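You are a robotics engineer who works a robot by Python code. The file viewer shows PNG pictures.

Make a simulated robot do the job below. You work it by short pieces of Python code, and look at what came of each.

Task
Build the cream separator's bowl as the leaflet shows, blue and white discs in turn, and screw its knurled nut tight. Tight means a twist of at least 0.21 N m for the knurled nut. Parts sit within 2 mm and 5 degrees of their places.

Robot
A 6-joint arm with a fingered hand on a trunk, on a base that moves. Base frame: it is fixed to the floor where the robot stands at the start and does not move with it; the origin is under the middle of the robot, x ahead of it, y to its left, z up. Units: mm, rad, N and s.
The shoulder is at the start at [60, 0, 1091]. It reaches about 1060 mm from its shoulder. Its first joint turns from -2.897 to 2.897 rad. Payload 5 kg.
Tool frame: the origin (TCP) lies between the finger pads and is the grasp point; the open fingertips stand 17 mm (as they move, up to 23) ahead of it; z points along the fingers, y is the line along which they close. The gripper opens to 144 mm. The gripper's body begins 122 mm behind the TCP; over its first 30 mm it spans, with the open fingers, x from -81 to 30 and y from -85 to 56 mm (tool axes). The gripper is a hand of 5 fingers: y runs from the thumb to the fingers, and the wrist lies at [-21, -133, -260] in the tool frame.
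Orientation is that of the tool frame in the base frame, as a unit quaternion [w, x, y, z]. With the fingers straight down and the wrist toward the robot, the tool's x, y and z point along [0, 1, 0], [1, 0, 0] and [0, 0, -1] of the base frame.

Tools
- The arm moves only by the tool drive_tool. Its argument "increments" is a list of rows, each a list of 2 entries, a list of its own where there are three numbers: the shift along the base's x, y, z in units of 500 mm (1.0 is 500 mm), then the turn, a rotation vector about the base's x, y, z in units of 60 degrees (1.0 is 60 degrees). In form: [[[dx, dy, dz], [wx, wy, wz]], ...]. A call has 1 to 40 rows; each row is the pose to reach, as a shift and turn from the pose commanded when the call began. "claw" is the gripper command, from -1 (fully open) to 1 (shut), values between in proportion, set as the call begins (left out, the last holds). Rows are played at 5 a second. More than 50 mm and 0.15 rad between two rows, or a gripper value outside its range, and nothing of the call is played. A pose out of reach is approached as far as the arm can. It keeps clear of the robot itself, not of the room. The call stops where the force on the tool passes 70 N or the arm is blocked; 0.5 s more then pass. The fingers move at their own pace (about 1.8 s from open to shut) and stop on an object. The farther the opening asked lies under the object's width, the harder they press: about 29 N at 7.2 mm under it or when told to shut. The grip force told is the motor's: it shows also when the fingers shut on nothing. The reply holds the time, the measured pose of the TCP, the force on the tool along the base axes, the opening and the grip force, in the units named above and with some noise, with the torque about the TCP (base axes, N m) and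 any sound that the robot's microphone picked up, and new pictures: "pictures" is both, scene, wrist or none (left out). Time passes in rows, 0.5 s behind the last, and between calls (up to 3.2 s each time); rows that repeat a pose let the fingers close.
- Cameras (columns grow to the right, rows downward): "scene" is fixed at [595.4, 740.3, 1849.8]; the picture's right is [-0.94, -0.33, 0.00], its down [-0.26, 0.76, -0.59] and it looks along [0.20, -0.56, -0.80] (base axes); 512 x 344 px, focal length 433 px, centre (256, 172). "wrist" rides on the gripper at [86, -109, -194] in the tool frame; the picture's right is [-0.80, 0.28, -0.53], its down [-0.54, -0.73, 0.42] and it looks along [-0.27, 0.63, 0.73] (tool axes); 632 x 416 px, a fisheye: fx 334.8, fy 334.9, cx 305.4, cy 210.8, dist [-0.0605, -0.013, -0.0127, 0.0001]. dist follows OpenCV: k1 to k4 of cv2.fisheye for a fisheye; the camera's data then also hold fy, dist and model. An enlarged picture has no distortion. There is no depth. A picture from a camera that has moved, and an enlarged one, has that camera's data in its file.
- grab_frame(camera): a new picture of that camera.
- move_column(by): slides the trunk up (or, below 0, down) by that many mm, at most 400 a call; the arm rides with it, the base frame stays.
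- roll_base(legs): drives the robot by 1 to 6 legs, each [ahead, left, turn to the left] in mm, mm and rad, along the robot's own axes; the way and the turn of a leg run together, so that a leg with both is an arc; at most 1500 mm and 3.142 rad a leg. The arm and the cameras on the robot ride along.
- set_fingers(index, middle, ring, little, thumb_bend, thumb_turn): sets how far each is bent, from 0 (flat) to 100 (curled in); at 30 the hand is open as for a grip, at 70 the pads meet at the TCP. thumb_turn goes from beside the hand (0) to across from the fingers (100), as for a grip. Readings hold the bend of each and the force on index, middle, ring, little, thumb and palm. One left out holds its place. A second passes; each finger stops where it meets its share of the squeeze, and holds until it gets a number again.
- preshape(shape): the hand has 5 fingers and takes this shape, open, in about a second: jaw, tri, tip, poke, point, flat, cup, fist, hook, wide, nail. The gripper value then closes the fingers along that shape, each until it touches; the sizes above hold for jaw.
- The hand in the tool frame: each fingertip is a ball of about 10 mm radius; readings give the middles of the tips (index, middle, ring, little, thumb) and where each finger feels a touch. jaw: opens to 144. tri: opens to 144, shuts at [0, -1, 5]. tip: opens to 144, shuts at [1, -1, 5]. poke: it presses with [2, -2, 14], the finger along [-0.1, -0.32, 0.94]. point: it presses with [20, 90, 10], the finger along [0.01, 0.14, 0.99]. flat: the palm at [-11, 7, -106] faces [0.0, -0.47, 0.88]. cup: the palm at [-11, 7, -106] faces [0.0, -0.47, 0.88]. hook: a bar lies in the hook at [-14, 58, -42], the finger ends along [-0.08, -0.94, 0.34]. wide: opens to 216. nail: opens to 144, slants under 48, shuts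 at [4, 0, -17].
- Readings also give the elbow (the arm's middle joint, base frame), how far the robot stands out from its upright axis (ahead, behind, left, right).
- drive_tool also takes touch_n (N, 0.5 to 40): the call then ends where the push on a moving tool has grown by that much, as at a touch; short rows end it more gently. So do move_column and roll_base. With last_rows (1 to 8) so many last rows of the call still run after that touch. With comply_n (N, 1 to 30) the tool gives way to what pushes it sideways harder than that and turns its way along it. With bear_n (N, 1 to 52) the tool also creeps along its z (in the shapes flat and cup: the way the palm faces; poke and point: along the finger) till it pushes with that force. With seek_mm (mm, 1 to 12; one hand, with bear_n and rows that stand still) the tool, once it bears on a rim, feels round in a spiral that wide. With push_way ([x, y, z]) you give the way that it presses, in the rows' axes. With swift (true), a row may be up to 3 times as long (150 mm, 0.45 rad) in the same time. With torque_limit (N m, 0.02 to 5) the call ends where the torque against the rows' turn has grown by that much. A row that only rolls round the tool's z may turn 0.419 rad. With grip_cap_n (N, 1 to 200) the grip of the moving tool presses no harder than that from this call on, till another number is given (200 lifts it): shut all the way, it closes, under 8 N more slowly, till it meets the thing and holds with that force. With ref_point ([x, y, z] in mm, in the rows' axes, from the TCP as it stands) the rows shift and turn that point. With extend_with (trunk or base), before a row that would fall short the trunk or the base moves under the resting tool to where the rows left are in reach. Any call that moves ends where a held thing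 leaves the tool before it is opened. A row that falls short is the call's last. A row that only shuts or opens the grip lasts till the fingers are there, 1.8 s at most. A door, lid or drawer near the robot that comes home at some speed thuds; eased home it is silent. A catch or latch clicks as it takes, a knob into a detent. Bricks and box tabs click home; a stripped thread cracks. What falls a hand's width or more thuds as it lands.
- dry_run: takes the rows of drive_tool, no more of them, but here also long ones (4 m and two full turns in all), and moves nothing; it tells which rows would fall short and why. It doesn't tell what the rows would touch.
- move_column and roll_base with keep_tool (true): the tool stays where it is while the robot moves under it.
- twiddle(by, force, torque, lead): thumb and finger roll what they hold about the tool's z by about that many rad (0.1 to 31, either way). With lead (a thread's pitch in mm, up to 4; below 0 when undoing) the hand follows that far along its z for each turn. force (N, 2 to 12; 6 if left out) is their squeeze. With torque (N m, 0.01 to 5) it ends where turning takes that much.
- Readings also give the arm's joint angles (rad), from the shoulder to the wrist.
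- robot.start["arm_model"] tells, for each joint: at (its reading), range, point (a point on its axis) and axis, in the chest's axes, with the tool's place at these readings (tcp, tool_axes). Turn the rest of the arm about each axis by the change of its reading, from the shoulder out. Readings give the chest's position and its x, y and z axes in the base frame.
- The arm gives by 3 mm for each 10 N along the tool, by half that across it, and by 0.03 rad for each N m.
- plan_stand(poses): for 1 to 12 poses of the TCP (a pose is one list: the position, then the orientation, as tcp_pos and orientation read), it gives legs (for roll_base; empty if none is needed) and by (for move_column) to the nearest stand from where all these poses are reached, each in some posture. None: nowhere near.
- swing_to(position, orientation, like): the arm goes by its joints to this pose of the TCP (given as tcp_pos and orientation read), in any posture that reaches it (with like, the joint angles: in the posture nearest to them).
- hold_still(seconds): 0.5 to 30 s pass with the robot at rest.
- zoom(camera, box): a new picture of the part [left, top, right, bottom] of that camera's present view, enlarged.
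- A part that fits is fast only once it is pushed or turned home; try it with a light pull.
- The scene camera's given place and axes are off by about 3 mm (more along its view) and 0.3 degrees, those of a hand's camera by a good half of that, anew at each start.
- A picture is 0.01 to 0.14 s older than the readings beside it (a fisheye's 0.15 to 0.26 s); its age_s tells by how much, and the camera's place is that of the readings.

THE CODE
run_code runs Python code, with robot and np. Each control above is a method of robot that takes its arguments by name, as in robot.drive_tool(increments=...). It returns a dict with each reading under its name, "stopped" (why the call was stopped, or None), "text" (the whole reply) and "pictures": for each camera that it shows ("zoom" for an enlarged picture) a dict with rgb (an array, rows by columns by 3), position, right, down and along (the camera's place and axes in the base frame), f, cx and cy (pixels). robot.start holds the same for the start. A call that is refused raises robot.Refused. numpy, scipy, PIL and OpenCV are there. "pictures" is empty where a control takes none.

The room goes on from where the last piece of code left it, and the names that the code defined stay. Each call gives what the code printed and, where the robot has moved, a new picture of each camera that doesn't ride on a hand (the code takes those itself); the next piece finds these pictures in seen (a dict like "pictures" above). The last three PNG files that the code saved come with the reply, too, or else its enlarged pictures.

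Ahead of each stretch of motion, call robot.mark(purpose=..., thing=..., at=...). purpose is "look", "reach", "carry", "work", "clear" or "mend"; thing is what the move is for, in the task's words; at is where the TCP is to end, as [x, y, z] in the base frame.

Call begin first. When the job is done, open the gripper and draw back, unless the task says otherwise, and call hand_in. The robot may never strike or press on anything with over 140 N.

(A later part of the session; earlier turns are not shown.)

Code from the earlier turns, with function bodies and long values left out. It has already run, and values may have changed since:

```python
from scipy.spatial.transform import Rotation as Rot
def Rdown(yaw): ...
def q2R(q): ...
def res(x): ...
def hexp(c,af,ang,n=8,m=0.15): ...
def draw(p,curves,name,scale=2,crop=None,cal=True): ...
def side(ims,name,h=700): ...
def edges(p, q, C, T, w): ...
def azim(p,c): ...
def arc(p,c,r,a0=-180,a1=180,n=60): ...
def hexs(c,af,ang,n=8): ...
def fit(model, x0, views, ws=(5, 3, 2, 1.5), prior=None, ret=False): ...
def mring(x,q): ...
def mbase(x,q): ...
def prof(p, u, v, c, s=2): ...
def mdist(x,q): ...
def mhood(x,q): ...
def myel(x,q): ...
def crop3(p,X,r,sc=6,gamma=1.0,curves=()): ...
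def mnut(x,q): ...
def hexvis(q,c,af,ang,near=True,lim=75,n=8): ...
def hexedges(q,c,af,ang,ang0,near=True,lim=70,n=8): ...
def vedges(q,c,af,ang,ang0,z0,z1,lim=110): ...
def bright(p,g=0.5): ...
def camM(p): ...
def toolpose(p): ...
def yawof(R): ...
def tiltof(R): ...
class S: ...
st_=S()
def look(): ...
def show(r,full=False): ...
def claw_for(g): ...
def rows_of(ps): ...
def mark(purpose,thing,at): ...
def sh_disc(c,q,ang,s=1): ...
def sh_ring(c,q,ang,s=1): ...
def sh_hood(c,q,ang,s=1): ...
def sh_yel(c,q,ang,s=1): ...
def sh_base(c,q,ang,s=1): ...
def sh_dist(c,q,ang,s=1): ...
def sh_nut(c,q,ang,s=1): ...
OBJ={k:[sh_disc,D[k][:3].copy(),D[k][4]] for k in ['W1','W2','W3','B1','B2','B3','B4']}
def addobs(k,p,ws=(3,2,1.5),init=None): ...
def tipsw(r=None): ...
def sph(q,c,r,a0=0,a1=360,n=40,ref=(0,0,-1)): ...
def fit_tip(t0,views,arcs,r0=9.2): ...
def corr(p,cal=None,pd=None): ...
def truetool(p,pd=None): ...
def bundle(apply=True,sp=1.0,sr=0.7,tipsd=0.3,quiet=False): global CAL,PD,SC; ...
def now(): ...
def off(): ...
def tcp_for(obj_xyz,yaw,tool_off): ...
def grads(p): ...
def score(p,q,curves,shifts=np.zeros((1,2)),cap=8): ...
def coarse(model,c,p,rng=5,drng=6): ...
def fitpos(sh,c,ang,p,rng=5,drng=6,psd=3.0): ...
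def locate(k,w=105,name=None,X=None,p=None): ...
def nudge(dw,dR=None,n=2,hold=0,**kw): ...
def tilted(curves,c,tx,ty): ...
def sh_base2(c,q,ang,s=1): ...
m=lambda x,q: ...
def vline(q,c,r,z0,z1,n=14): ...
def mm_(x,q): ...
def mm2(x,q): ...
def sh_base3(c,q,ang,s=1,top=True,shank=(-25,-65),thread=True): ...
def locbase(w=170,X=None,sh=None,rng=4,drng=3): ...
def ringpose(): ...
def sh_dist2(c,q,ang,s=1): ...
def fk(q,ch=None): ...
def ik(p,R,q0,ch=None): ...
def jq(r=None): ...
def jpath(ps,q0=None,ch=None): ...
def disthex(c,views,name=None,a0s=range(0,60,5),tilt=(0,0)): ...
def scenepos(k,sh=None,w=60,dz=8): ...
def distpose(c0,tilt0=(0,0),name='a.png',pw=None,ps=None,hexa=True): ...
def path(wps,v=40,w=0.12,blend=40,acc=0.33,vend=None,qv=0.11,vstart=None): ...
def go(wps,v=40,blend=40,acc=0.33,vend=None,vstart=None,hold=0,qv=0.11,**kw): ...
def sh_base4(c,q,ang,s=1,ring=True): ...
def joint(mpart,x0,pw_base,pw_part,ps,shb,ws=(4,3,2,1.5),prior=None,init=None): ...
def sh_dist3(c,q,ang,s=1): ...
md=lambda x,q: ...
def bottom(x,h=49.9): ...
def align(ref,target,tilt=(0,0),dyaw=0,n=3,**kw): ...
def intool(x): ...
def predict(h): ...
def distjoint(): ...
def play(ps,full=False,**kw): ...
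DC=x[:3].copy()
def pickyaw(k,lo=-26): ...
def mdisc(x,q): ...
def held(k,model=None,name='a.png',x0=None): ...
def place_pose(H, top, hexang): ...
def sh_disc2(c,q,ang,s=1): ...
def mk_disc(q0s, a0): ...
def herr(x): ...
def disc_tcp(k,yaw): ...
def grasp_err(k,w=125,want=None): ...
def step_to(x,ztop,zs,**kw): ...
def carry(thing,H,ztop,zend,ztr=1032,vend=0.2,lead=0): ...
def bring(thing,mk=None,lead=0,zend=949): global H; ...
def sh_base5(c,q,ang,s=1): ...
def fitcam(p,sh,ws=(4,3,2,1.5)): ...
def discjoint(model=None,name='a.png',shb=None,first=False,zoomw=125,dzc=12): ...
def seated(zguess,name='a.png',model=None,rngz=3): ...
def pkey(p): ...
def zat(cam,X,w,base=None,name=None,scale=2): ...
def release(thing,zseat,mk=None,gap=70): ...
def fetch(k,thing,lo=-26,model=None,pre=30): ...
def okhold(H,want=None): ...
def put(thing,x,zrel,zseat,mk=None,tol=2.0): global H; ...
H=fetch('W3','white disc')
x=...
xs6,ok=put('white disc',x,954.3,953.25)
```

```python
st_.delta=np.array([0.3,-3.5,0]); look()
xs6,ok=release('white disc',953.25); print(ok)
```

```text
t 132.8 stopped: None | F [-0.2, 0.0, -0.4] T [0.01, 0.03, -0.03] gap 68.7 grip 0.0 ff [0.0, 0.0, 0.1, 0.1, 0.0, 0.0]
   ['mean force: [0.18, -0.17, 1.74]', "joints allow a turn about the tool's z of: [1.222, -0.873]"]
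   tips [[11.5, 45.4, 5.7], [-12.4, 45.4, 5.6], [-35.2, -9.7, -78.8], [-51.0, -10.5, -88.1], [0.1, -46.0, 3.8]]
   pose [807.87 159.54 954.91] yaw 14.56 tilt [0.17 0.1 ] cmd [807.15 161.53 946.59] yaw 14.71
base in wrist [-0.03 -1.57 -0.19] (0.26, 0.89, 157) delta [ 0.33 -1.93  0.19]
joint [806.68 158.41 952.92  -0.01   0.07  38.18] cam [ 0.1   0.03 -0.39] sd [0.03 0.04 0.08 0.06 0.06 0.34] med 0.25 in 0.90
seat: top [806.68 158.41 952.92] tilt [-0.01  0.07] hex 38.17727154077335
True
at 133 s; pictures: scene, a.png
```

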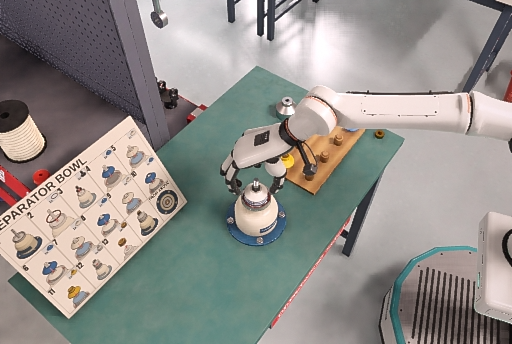

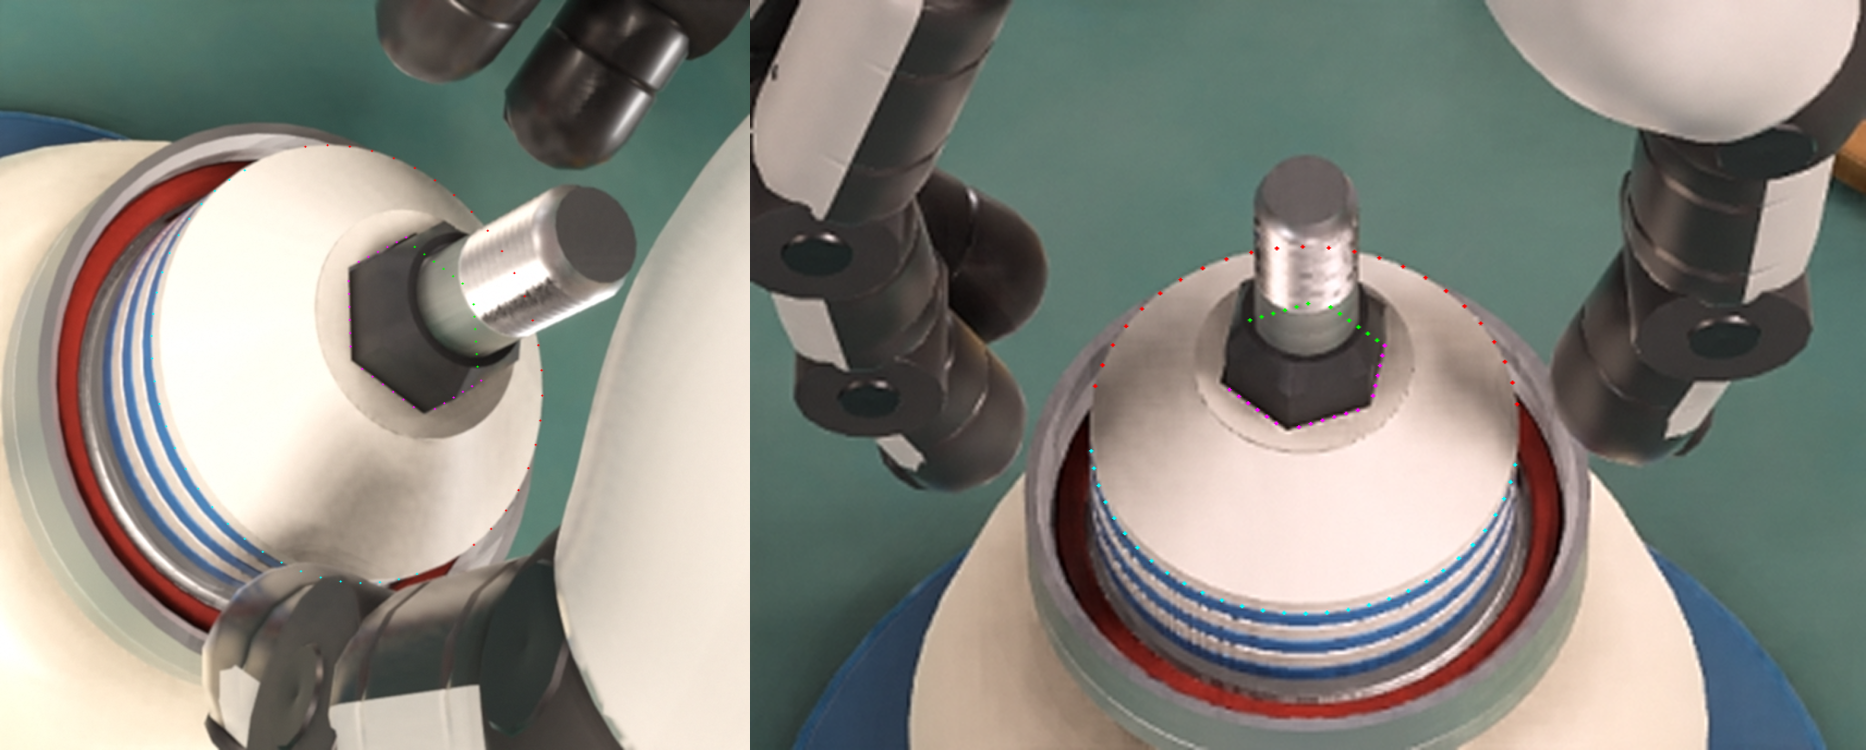

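```python
st_.cmd=st_.pos-np.array([-0.2,-0.5,1.8]); st_.cmdR=Rot.from_rotvec(np.radians([0.1,0.1,0]))*Rdown(14.65); HA=37.0
oB=np.array([-0.7,-2.2,3.0])
H=fetch('B4','blue disc',lo=-33)
if okhold(H): x=bring('blue disc',zend=958)
```

```text
B4 yaw -30.887312963590425 [ 628.78 -263.98  828.6 ]
20 rows; q5 min 0.45
t 137.7 stopped: None | F [-0.5, 0.0, -0.1] T [-0.01, -0.01, -0.01] gap 68.7 grip 0.1 ff [0.0, 0.0, 0.0, 0.1, 0.0, 0.1]
   ["joints allow a turn about the tool's z of: [0.0, 0.0]"]
   tips [[11.5, 45.4, 5.7], [-12.4, 45.4, 5.6], [-35.2, -9.7, -78.8], [-51.0, -10.5, -88.1], [0.1, -46.0, 3.8]]
   pose [ 630.4  -260.96  843.5 ] yaw -30.80 tilt [-0.14 -0.09] cmd [ 629.48 -261.78  855.6 ] yaw -30.89
locate B4 [ 2.31 -0.5  -0.9 ] (0.21, 0.93, 73)
top in tool [-1.84  1.27  5.93] move [ -0.1   -1.75 -16.8 ] off [ -0.59  -0.47 -10.2 ]
far off
at 138 s; pictures: scene, a.png
```

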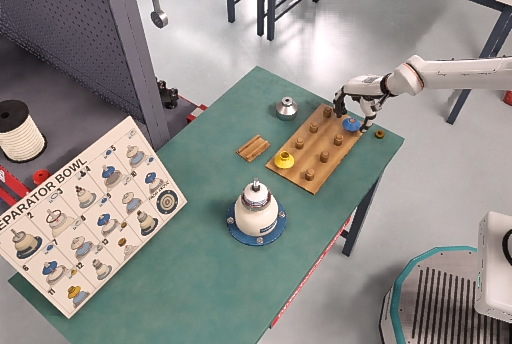

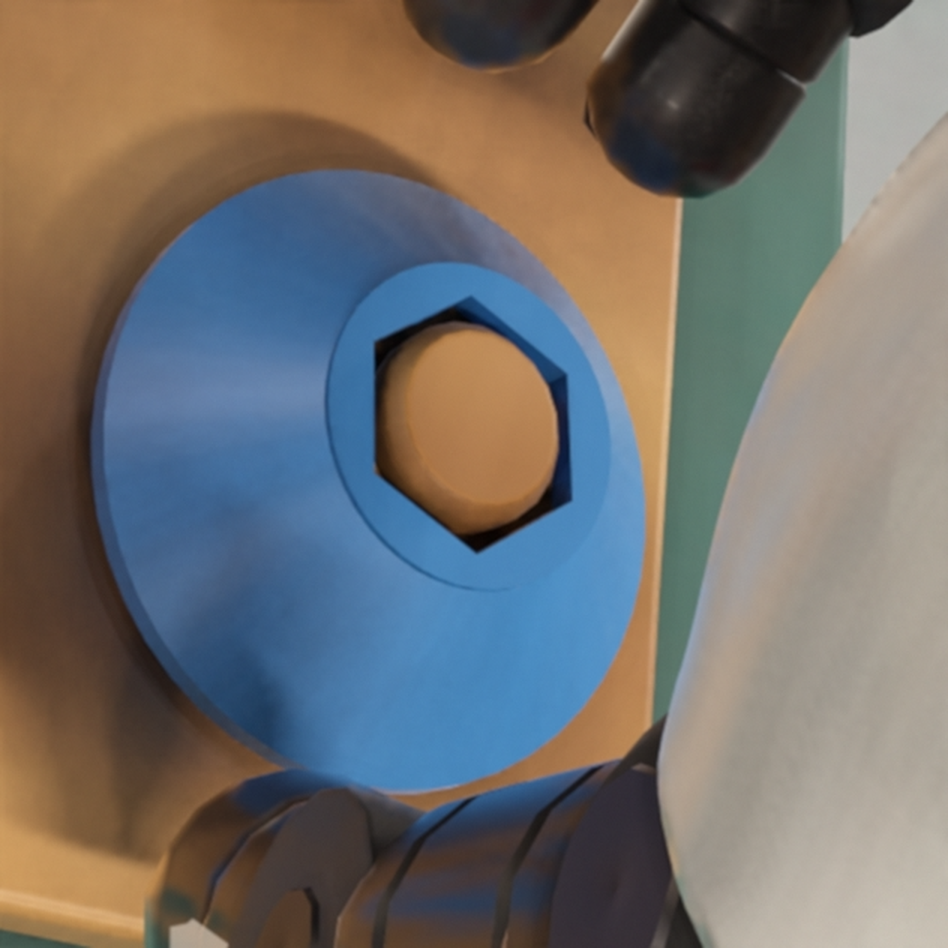

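```python
k='B4'; st_.cmd=st_.cmd+[0,0,-13.2]
e=np.array([-0.1,-1.75,-16.6])
r=play([(st_.cmd+np.array([e[0]*t,e[1]*t,e[2]*f]),st_.cmdR) for t,f in [(0.7,0.2),(1,0.6),(1,0.88),(1,1)]])
e,pp=grasp_err(k)
if np.linalg.norm(e)<4 and max(r['finger forces'])<1.5:
    r=nudge(e*0.7,n=1,hold=4,claw=1,grip_cap_n=8)
    H=held(k,mk_disc(None,OBJ[k][2]),name='b.png')
    if okhold(H): x=bring('blue disc',zend=958)
```

```text
t 138.9 stopped: None | F [-0.2, -0.2, -0.4] T [0.01, 0.03, -0.01] gap 68.7 grip 0.0 ff [0.0, 0.0, 0.0, 0.0, 0.1, 0.0]
   ["joints allow a turn about the tool's z of: [0.0, 0.0]"]
   tips [[11.5, 45.4, 5.7], [-12.4, 45.4, 5.6], [-35.2, -9.7, -78.8], [-51.0, -10.5, -88.1], [0.1, -46.0, 3.8]]
   pose [ 628.3  -262.28  828.8 ] yaw -30.75 tilt [-0.1   0.03] cmd [ 629.38 -263.53  825.8 ] yaw -30.89
locate B4 [-1.8  -0.87  0.99] (0.23, 0.94, 70)
top in tool [-1.32  1.32 -9.76] move [ 0.18 -1.3  -1.11] off [-0.79  0.83  3.91]
t 140.4 stopped: None | F [-0.4, 0.1, 0.1] T [0.01, 0.01, 0.01] gap 51.1 grip 7.3 ff [3.6, 3.3, 0.0, 0.1, 6.8, 0.0]
   ['mean force: [0.0, -0.26, 0.05]', 'touch: [[10.6, 26.9, 6.1], [-8.7, 26.8, 5.5], -, -, [1.2, -27.8, 3.9]]', "joints allow a turn about the tool's z of: [0.0, 0.0]"]
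   tips [[12.8, 34.7, 5.9], [-12.6, 35.1, 4.8], [-35.4, -10.3, -83.8], [-51.4, -10.8, -92.3], [0.1, -37.6, 3.7]]
   pose [ 630.69 -261.99  828.13] yaw -30.72 tilt [-0.11  0.03] cmd [ 629.5  -264.44  825.02] yaw -30.89
held [ 631.35 -263.1   840.24    0.35   -0.42   -8.54] (0.27, 0.89, 76) in tool [ -0.41   0.68 -11.2 ]
t 145.4 stopped: None | F [0.4, -0.2, -0.2] T [0.01, 0.0, 0.0] gap 51.4 grip 7.8 ff [4.0, 3.5, 0.0, 0.1, 7.3, 0.1]
   ['touch: [[11.6, 26.9, 6.0], [-9.2, 26.9, 5.5], -, -, [0.7, -28.7, 4.5]]', "joints allow a turn about the tool's z of: [1.222, -0.873]"]
   tips [[12.8, 34.7, 5.9], [-12.3, 35.0, 5.5], [-35.0, -5.9, -93.0], [-53.1, -7.6, -100.2], [0.1, -37.6, 3.7]]
   pose [804.3  161.31 991.11] yaw 14.91 tilt [-0.9  -0.01] cmd [804.98 160.35 989.8 ] yaw 14.83
base in wrist [-0.92 -0.3   0.38] (0.24, 0.89, 177) delta [ 1.52 -2.5   0.42]
top rel [-0.58  0.04 38.18] tilt [0.21 0.87] [-0.09  0.35] hex err -0.3 -0.2 in tool [ -0.76   1.   -10.7 ] off [-0.37 -2.25  1.93] views differ [-1.21 -0.71  0.2 ] (0.22, 0.88, 85) (0.06, 0.98, 83)
at 145 s; pictures: scene, b.png, a.png
```

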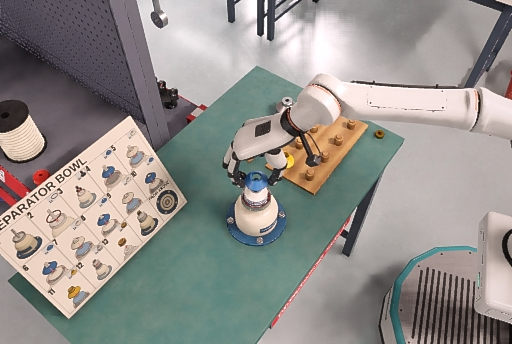

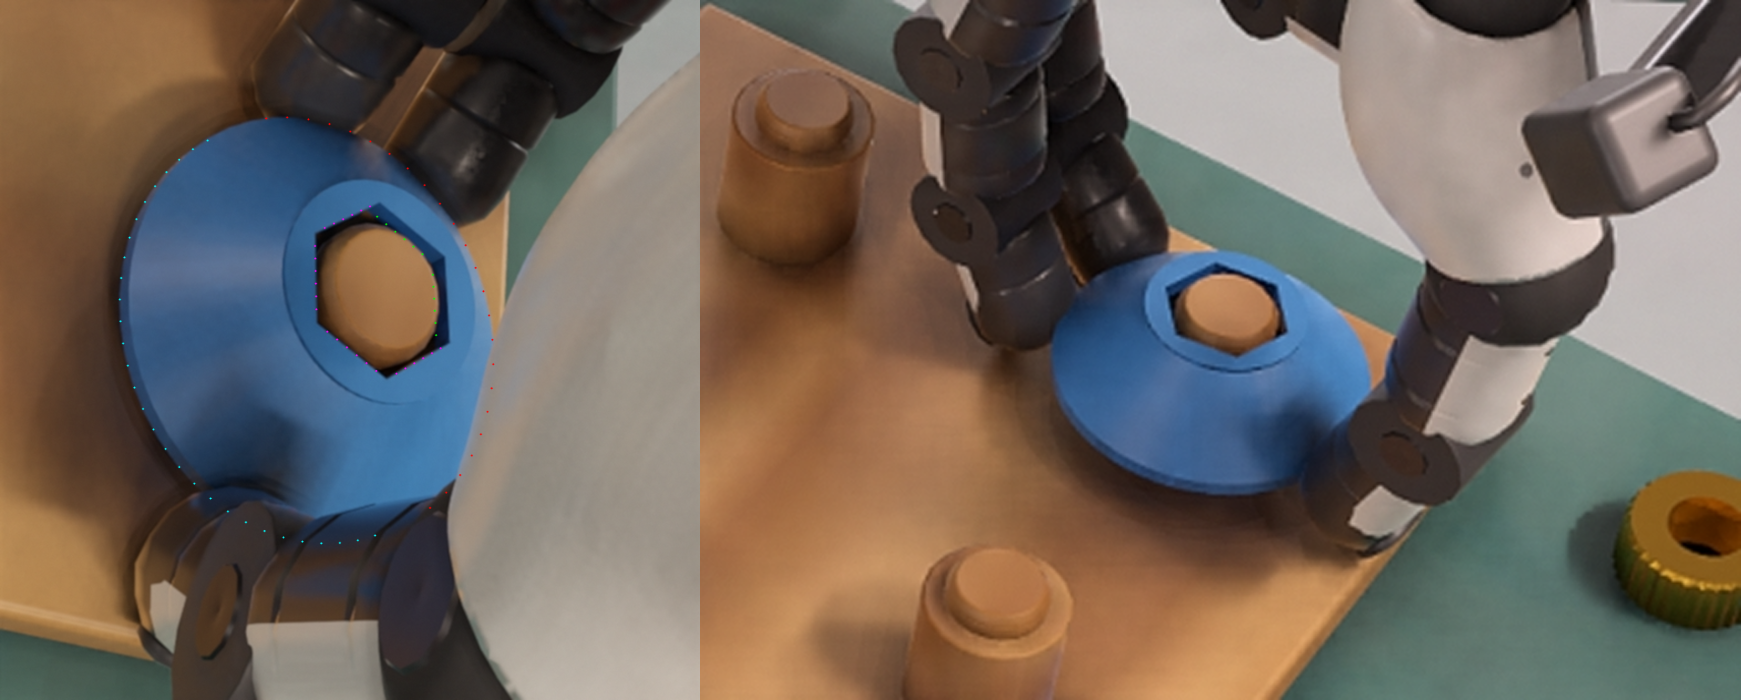

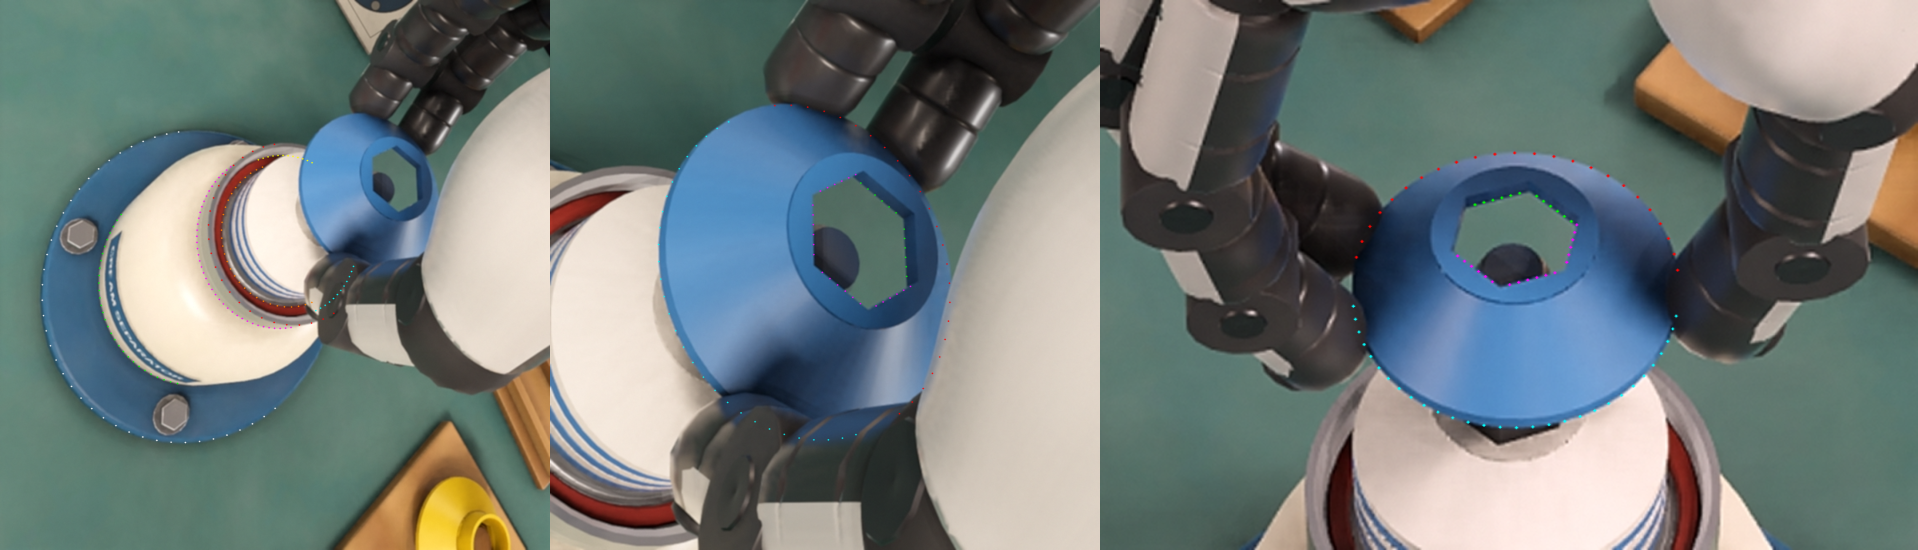

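```python
xs7,ok=put('blue disc',x,959.3,956.4); print(ok)
```

```text
shift [ 0.58 -0.04  0.  ] turn [0. 0. 0.]
t 146.7 stopped: None | F [-0.6, 0.7, -0.3] T [-0.01, 0.02, -0.02] gap 51.4 grip 7.5 ff [3.9, 3.4, 0.0, 0.1, 7.3, 0.0]
   ['touch: [[11.2, 27.5, 5.7], [-8.7, 27.0, 4.5], -, -, [1.5, -29.6, 4.3]]', "joints allow a turn about the tool's z of: [1.222, -0.873]"]
   tips [[12.8, 34.7, 5.9], [-12.3, 35.0, 5.5], [-35.0, -5.9, -93.0], [-53.1, -7.6, -100.2], [0.1, -37.6, 3.7]]
   pose [805.02 161.62 958.73] yaw 14.85 tilt [-0.86  0.05] cmd [805.56 160.31 957.12] yaw 14.83
base in wrist [ 0.01  0.28 -2.07] (0.04, 0.93, 160) delta [ 0.3  -3.49  2.68]
top rel [-0.04  1.37  6.68] tilt [0.34 1.03] [-0.01  0.31] hex err -0.2 -0.1 in tool [ -0.82   1.12 -10.48] off [-0.55 -0.84  3.33] views differ [-0.32  1.34 -0.96] (0.24, 0.86, 81) (0.06, 0.91, 78)
shift [ 0.04 -1.37  0.  ] turn [0. 0. 0.]
t 148.6 stopped: stopped in row 5: the force on the tool changed by as much as was asked; the commanded pose now lies on the row's line, as far along as the tool got | F [0.9, -0.4, 11.6] T [0.01, -0.18, -0.09] gap 43.0 grip 4.5 ff [0.0, 0.0, 0.0, 0.0, 0.0, 0.0]
   ["joints allow a turn about the tool's z of: [1.396, -0.873]", "stopped in row 5: the force on the tool changed by as much as was asked; the commanded pose now lies on the row's line, as far along as the tool got"]
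   tips [[12.9, 28.5, 5.3], [-11.8, 29.6, 4.9], [-35.0, -5.9, -93.0], [-53.1, -7.6, -100.2], [0.1, -29.3, 2.8]]
   pose [803.04 159.24 954.3 ] yaw 14.85 tilt [-0.76 -0.25] cmd [805.59 158.94 952.7 ] yaw 14.83
base in wrist [-2.5   0.24  2.36] (0.22, 0.92, 157) delta [ 2.48 -2.4  -0.64]
top rel [-1.61  3.52 -3.04] tilt [-0.19  1.24] [-1.49 -1.07] hex err -0.6 2.2 in tool [  0.78   1.23 -10.07] off [-1.8   1.13 -1.55] views differ [-1.73  3.22 -2.51] (0.28, 0.76, 34) (0.21, 0.92, 64)
t 151.2 stopped: None | F [0.4, 0.1, 0.3] T [-0.01, 0.0, 0.0] gap 67.4 grip 0.0 ff [0.0, 0.1, 0.1, 0.1, 0.0, 0.1]
   ['mean force: [0.06, 0.05, 1.69]', "joints allow a turn about the tool's z of: [1.222, -0.873]"]
   tips [[12.4, 44.6, 6.5], [-12.2, 45.1, 4.6], [-34.8, -9.7, -79.7], [-51.6, -11.8, -88.5], [0.1, -46.1, 5.6]]
   pose [805.74 161.22 955.73] yaw 14.95 tilt [-0.68 -0.52] cmd [805.59 158.94 952.7 ] yaw 14.83
base in wrist [-0.45  3.81 -3.63] (0.16, 0.96, 151) delta [ 1.2  -2.98  0.48]
joint [806.21 157.67 955.85   0.11   0.24  39.7 ] cam [-0.02 -0.02 -0.  ] sd [0.03 0.04 0.07 0.05 0.05 0.28] med 0.22 in 0.92
seat: top [806.21 157.67 955.85] tilt [0.11 0.24] hex 39.6952705625177
True
at 151 s; pictures: scene, b.png, a.png
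```

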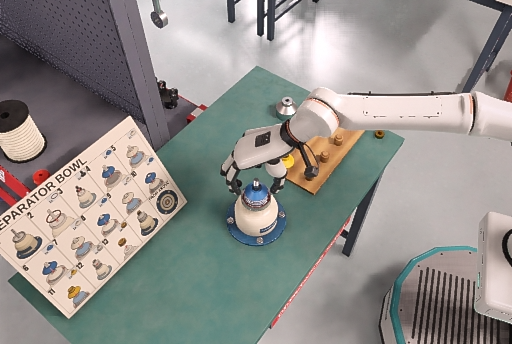

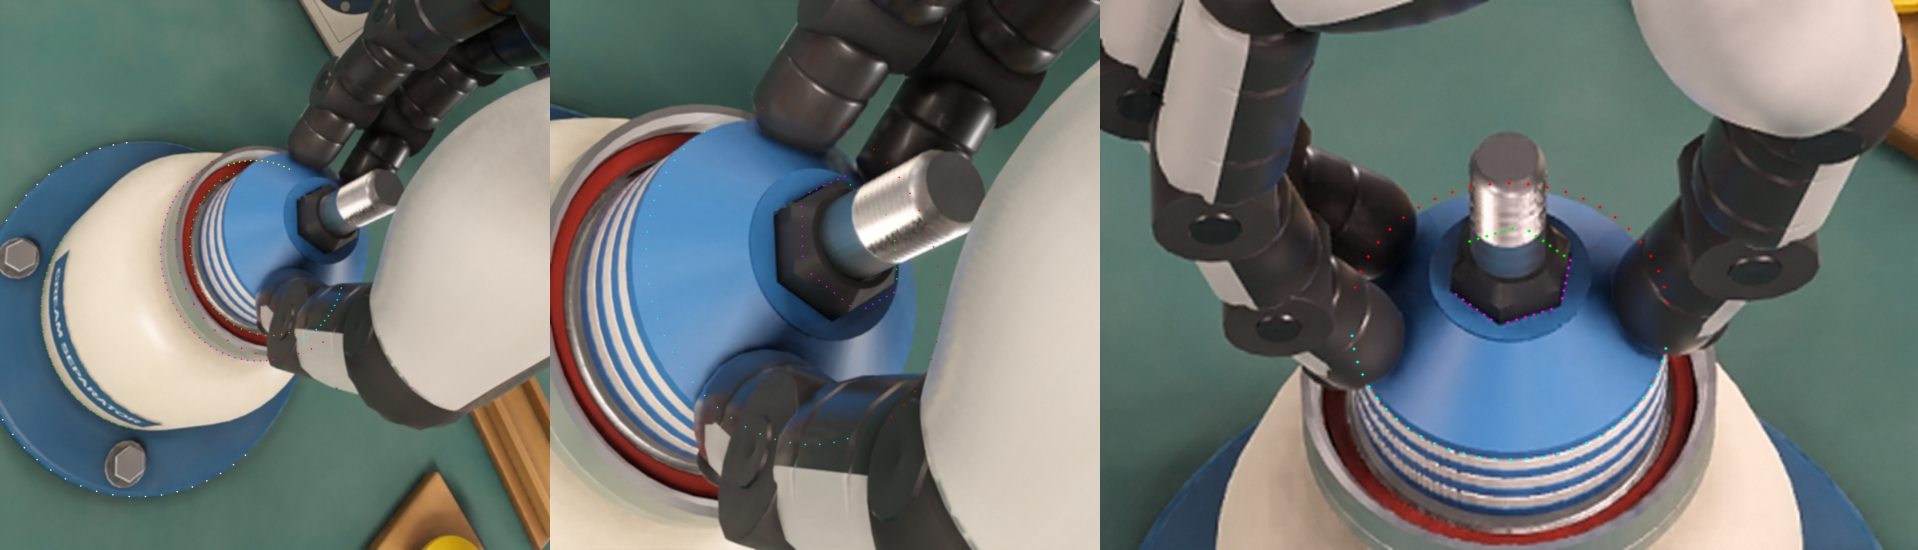

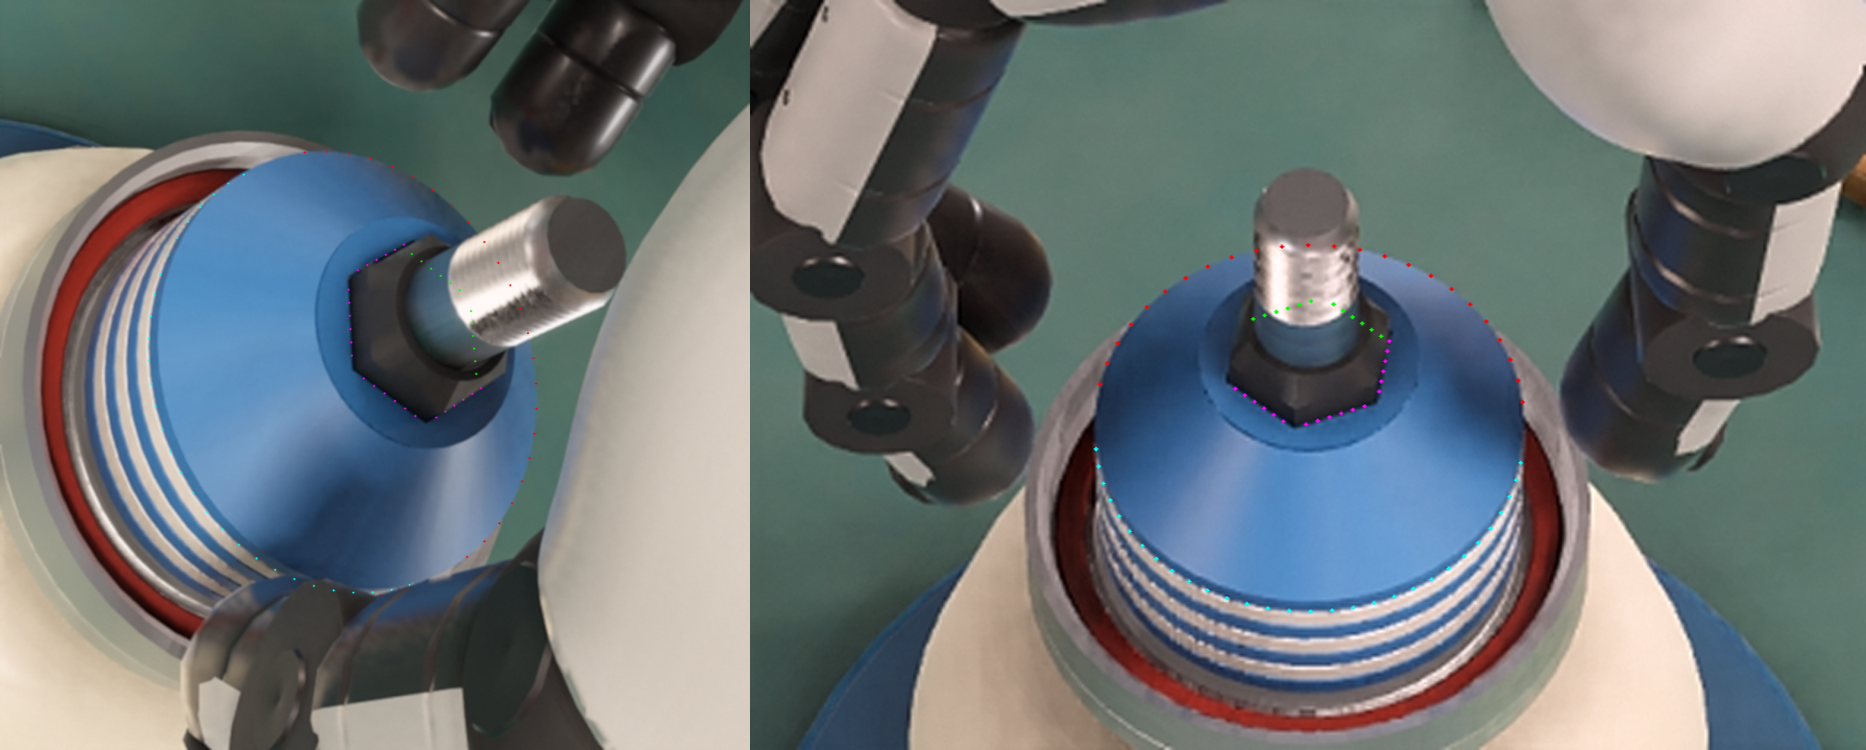

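```python
look(); now(); print(st_.last['text'])
c=np.array([DC[0],DC[1],959.3])
pw2=zat('wrist',c,70,st_.W); ps=zat('scene',c,45)
def br(p,g=0.45):
    q={k:v for k,v in p.items() if k not in('_g','_d')}; q['rgb']=np.clip(560*(p['rgb']/255.)**g-130,0,255).astype(np.uint8); return q
def corners(c,a,R=11.45): return np.array([[c[0]+R*np.cos(np.radians(a+60*i)),c[1]+R*np.sin(np.radians(a+60*i)),z] for i in range(6) for z in (956.5,958,959.3)])
side([crop3(br(v),c,19,sc=4,curves=[corners(c,35),corners(c,41)]) for v in (pw2,ps)],'a.png',900)
```

```text
time: 151.2
tcp_pos: [806.9, 160.6, 957.5]
orientation: [0.009, 0.609, 0.793, -0.003]
contact_force: [0.4, 0.1, 0.3]
mean force: [0.06, 0.05, 1.69]
torque: [-0.01, 0.0, 0.0]
finger_gap: 67.4
grip_force: 0.0
shape: tri
bend: [51.0, 51.0, 95.0, 96.0, 51.0, 100.0]
finger forces: [0.0, 0.1, 0.1, 0.1, 0.0, 0.1]
fingertips: [[12.4, 44.6, 6.5], [-12.2, 45.1, 4.6], [-34.8, -9.7, -79.7], [-51.6, -11.8, -88.5], [0.1, -46.1, 5.6]]
joint angles: [-0.175, 0.543, 0.0, 1.176, -0.18, 0.899, -0.354]
elbow: [271.8, 37.0, 1238.6]
joints allow a turn about the tool's z of: [1.222, -0.873]
trunk travel left (down, up): [-365.0, 225.0]
robot x, y, heading: [0.0, -3.2, -0.002]
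stands out: [903.0, 319.0, 319.0, 319.0]
chest position: [1.1, 0.5, 956.0]
chest axes: [[1.0, 0.0, -0.0016], [0.0, 1.0, -0.0008], [0.0016, 0.0008, 1.0]]
at 151 s; pictures: a.png
```

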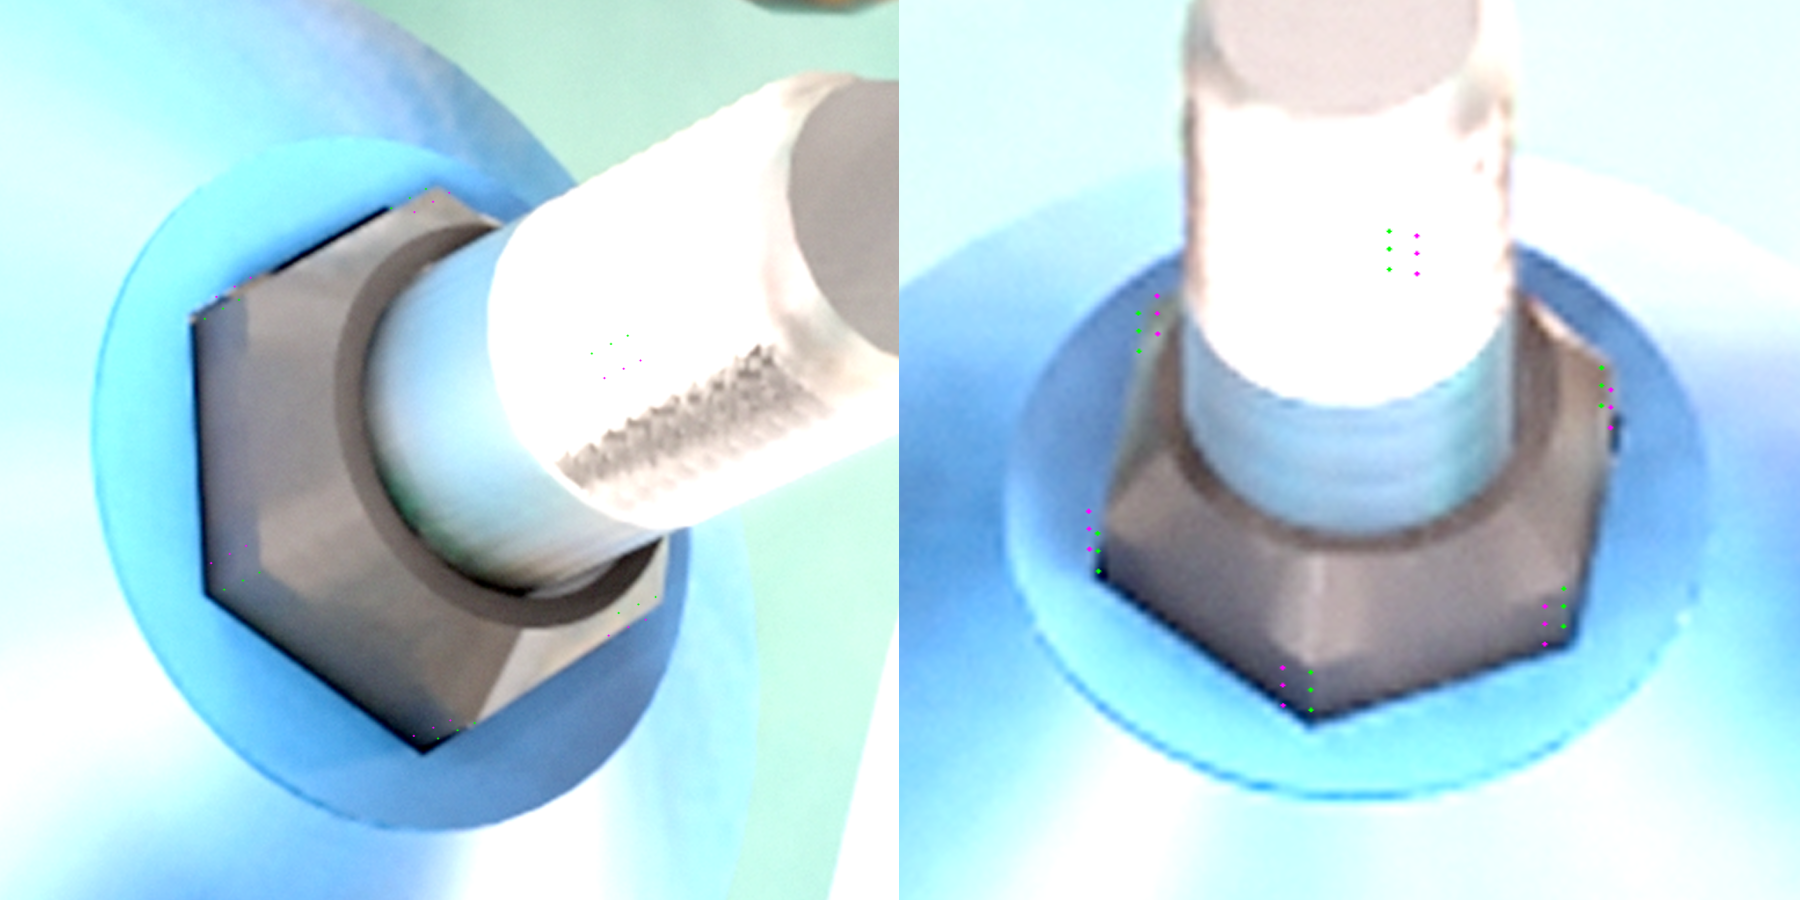

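```python
HA=40.5; st_.cmd=np.array([805.6,158.95,945.5])
def mk_yel(q0s,a0):
    def m_(x,q):
        c=x[:3]; az=m_.az.setdefault(tuple(np.round(q['position'],0)),azim(q,c)); C,T=hexs(c,20.8,x[5],6); C2,_=hexs(c-[0,0,3.0],20.8,x[5],6)
        dv=np.repeat([abs((a0+30+60*i-az+180)%360-180) for i in range(6)],6); t=c+[0,0,10.7]
        return tilted([(C2[dv>120],T[dv>120]),arc(q,t,12.18,n=30),arc(q,t,14.0,100,260,16),arc(q,c-[0,0,15.13],29.36,95,265,24),arc(q,c-[0,0,18.0],29.36,-85,85,30)],c,x[3],x[4])
    m_.az={}; return m_
k='yel top'; YT=OBJ[k][1]; WY=np.array([-0.2,1.5,1.9]); gy=17.3; tg=tcp_for(YT,gy,WY); pre=36; print(tg)
mark('reach','yellow top disc',tg)
c=st_.cmd; p=tg-np.array([0,-2.2,3.0]); R0=st_.cmdR; R=Rdown(gy); u=(p-c)[:2]; u/=np.linalg.norm(u)
r=go([((c[0],c[1],1035),R0),((c[0]+u[0]*90,c[1]+u[1]*90,1030),R0),(p+[0,0,pre+50],R),(p+[0,0,pre],R)],blend=30,vend=0.2,claw=claw_for(46))
st_.delta=np.array([0.8,-1.8,1.0])
e,pp=grasp_err(k,110,want=WY)
my=mk_yel(None,42.8); hub=YT-[0,0,10.7]
side([crop3(pp,YT-[0,0,5],20,sc=3,curves=[hexp(hub,20.8,42.8)]),draw(pp,[C for C,T in my(np.r_[hub,0,0,42.8],corr(pp))],None)],'a.png',850)
```

```text
[787.31 -50.68 852.07]
14 rows; q5 min 0.82
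t 155.1 stopped: None | F [-1.1, -0.3, 0.0] T [-0.02, 0.03, -0.02] gap 44.4 grip 0.1 ff [0.1, 0.1, 0.1, 0.1, 0.1, 0.0]
   ["joints allow a turn about the tool's z of: [2.094, -1.047]"]
   tips [[11.9, 32.5, 6.8], [-12.3, 32.6, 5.7], [-34.3, -10.0, -77.8], [-52.1, -12.0, -88.3], [0.0, -34.1, 5.4]]
   pose [786.79 -45.97 888.95] yaw 17.36 tilt [-0.18  0.09] cmd [787.31 -48.48 885.07] yaw 17.30
locate yel top [2.18 2.96 0.95] (0.23, 0.99, 76)
top in tool [-0.62  3.42 38.83] move [  1.9    0.06 -36.94] off [-1.9  -2.26  3.94]
at 155 s; pictures: scene, a.png
```

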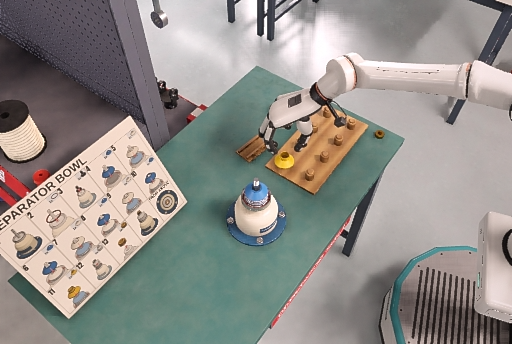

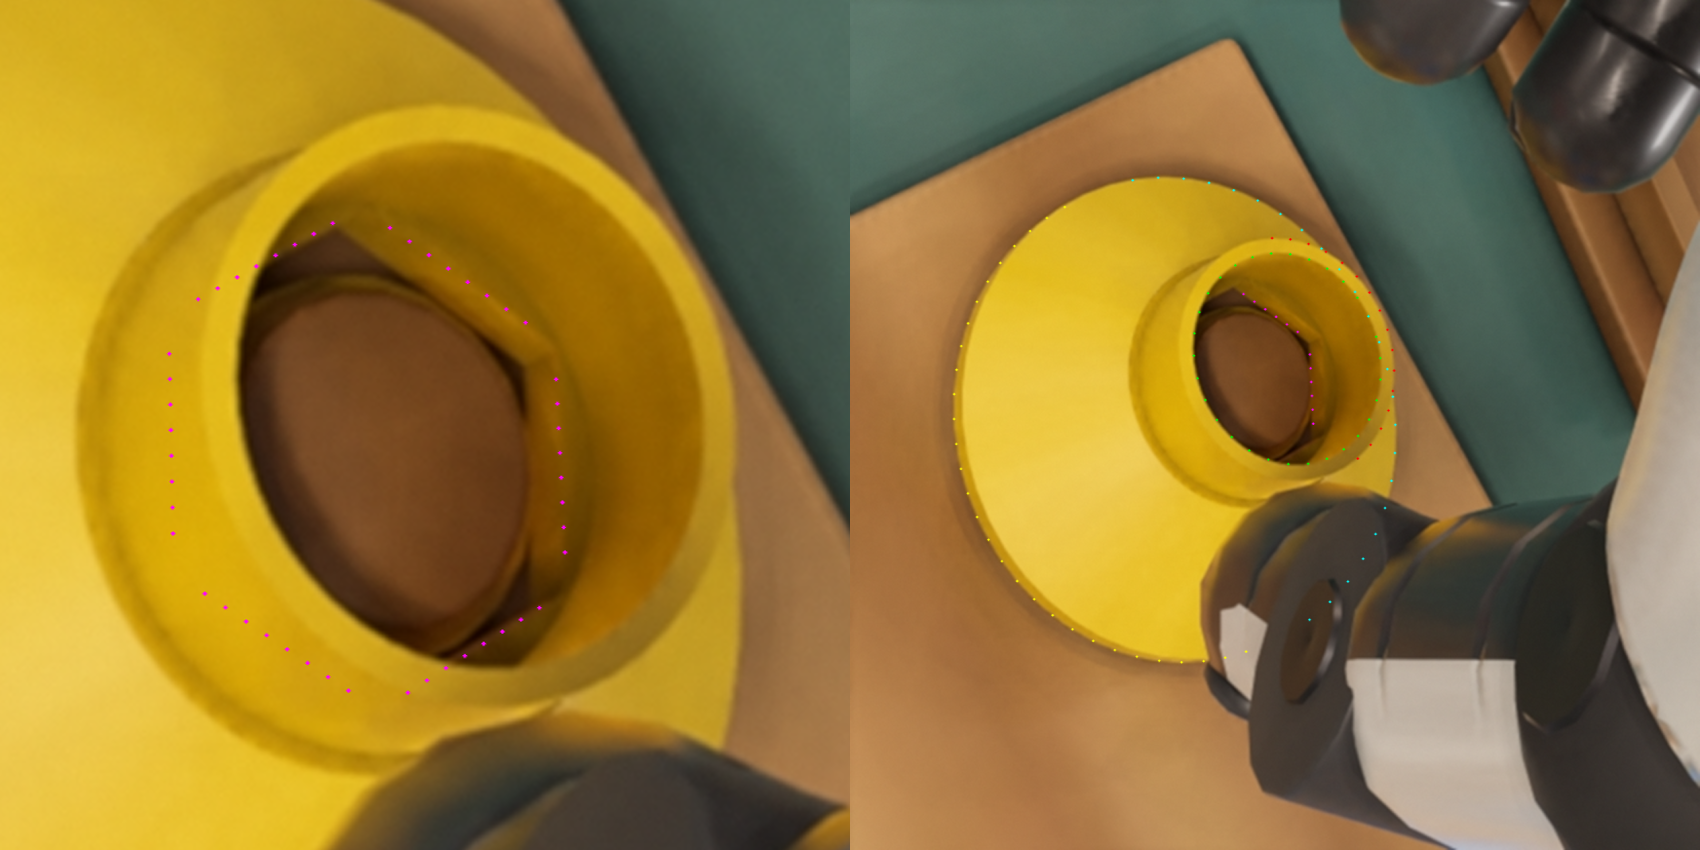

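```python
r=play([(st_.cmd+np.array([e[0]*t,e[1]*t,e[2]*f]),st_.cmdR) for t,f in [(0.7,0.12),(1,0.36),(1,0.62),(1,0.83),(1,0.95),(1,1)]])
e,pp=grasp_err(k,want=WY)
def heldY():
    now(); p=zat('wrist',YT-[0,0,15],125,st_.W); my=mk_yel(None,42.8)
    c1=coarse(lambda c,q:my(np.r_[c,0,0,42.8],q),hub,p,3,1.5)
    x,s_=fit(my,[*c1,0,0,42.8],[p],ws=(5,4,3,2,1.5),prior=lambda x:np.r_[(x[:3]-c1)/1.5,(x[5]-42.8)/3])
    h=intool(x); print('held',x,s_,'in tool',h[0]); ps=zat('scene',hub,60)
    side([draw(p,[C for C,T in my(x,corr(p))],None),draw(ps,[],None)],'b.png'); return h
if np.linalg.norm(e)<4 and max(r['finger forces'])<1.5:
    r=nudge(e*0.7,n=1,hold=4,claw=1,grip_cap_n=10)
    H=heldY()
```

```text
t 156.8 stopped: None | F [-0.2, -0.4, -0.3] T [0.0, -0.02, 0.0] gap 44.4 grip 0.1 ff [0.0, 0.0, 0.1, 0.1, 0.1, 0.0]
   ["joints allow a turn about the tool's z of: [0.349, -1.047]"]
   tips [[11.9, 32.5, 6.8], [-12.3, 32.6, 5.7], [-34.3, -10.0, -77.8], [-52.1, -12.0, -88.3], [0.0, -34.1, 5.4]]
   pose [789.51 -47.49 851.89] yaw 17.31 tilt [-0.21  0.13] cmd [789.21 -48.41 848.13] yaw 17.30
locate yel top [ 0.1  -2.21 -0.38] (0.07, 0.99, 70)
top in tool [-0.59  0.63  2.16] move [-0.72 -0.63 -0.25] off [-1.17 -1.63  4.19]
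t 158.9 stopped: None | F [0.1, -1.0, 1.2] T [0.02, -0.01, 0.01] gap 21.1 grip 9.7 ff [4.4, 4.3, 0.1, 0.0, 8.5, 0.1]
   ['mean force: [-0.18, -0.2, 0.71]', 'touch: [[8.2, 14.2, 5.9], [-7.1, 15.9, 9.5], -, -, [1.8, -12.0, 4.4]]', "joints allow a turn about the tool's z of: [0.349, -1.047]"]
   tips [[12.5, 19.4, 5.8], [-12.0, 20.2, 4.4], [-35.0, -8.8, -89.5], [-50.6, -9.2, -98.6], [1.1, -20.5, 3.7]]
   pose [787.81 -47.38 851.3 ] yaw 17.28 tilt [-0.16  0.06] cmd [788.7  -48.86 847.95] yaw 17.30
held [788.53 -48.99 839.7    0.21   3.13  38.67] (0.23, 0.87, 85) in tool [ 0.27  2.39 12.03]
at 159 s; pictures: scene, b.png
```

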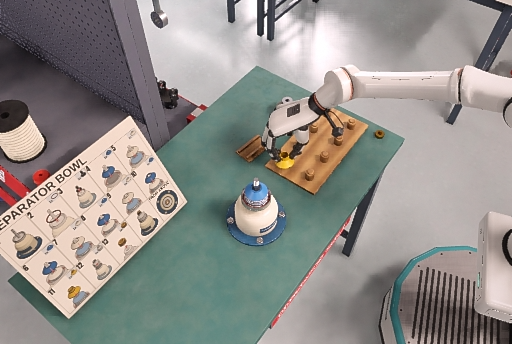

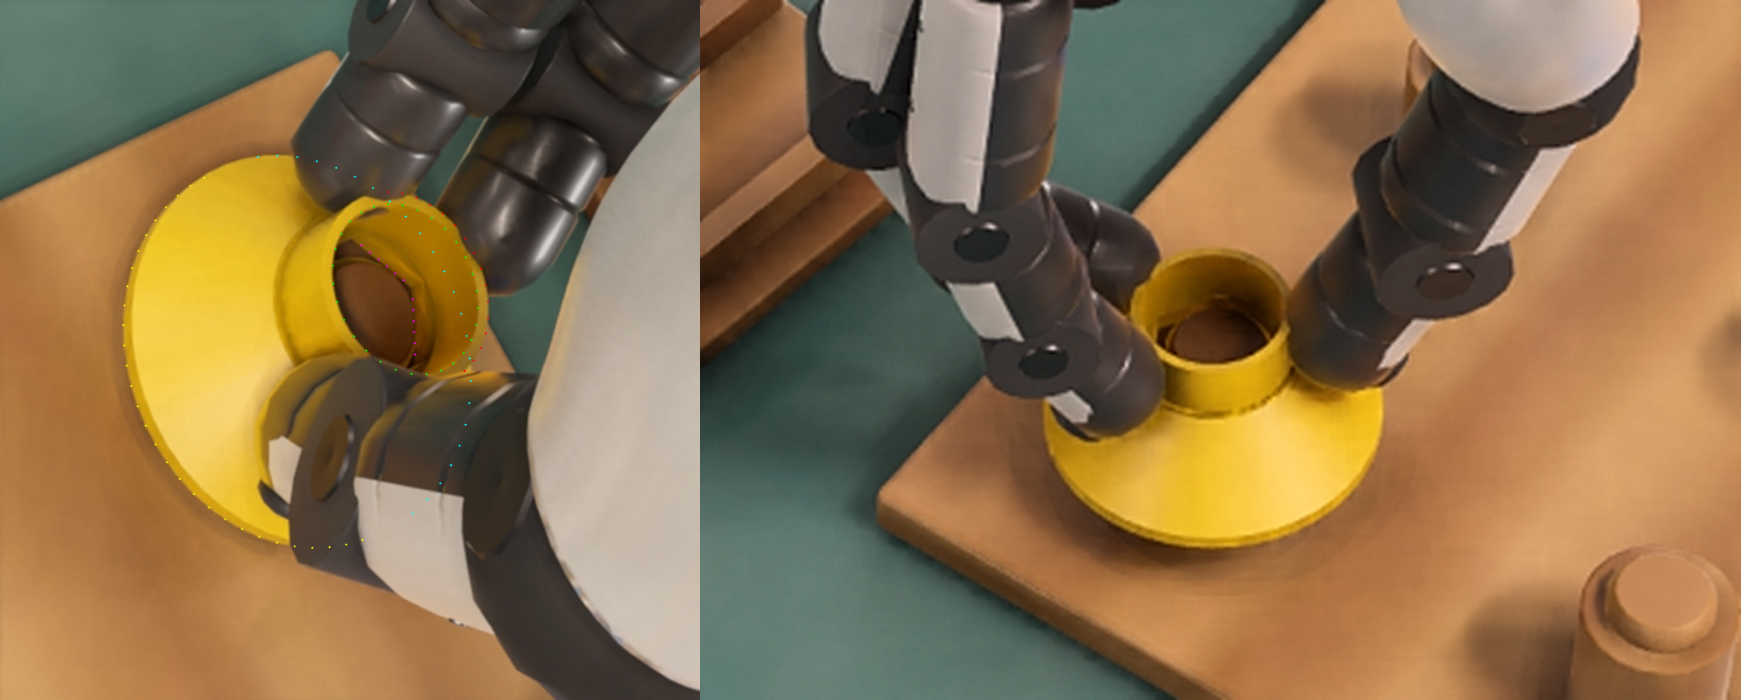

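```python
r=carry('yellow top disc',H,1004,959,ztr=1056)
st_.delta=np.array([0.6,-2.8,0.8])
x=discjoint(mk_yel(None,predict(H)[5]),first=True,dzc=6); H=intool(x)
pw2=zat('wrist',x[:3]+[0,0,5],60,st_.W); ps=zat('scene',x[:3]+[0,0,5],40)
hx=lambda dz,a:tilted([hexs(x[:3]-[0,0,dz],20.8,a)],x[:3],x[3],x[4])[0][0]
side([crop3(v,x[:3]+[0,0,5],18,sc=3,curves=[hx(3,x[5]),hx(0,x[5])]) for v in (pw2,ps)],'b.png',850)
```

```text
t 162.9 stopped: None | F [-0.7, -0.5, 0.1] T [0.03, -0.01, -0.01] gap 21.0 grip 10.2 ff [4.5, 4.2, 0.0, 0.0, 8.1, 0.0]
   ['touch: [[8.1, 13.3, 4.7], [-8.2, 14.0, 7.0], -, -, [3.1, -12.0, 3.9]]', "joints allow a turn about the tool's z of: [1.396, -0.698]"]
   tips [[12.5, 19.4, 5.8], [-12.0, 20.2, 4.4], [-34.6, -7.0, -93.0], [-52.2, -7.6, -100.4], [1.1, -20.5, 3.7]]
   pose [ 801.53  160.35 1017.01] yaw 19.09 tilt [ 0.78 -3.03] cmd [ 802.97  159.05 1013.89] yaw 19.10
base in wrist [-0.22 -0.85 -0.01] (0.24, 0.96, 182) delta [ 0.82 -1.95  0.81]
top rel [-1.76  1.48 41.39] tilt [1.44 0.02] [1.55 0.03] hex err -0.1 -0.2 in tool [ 0.24  2.61 12.42] off [-1.43 -1.07  4.02] views differ [-0.81 -0.41  0.09] (0.22, 0.91, 91) (0.14, 0.92, 97)
at 163 s; pictures: scene, a.png, b.png
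```

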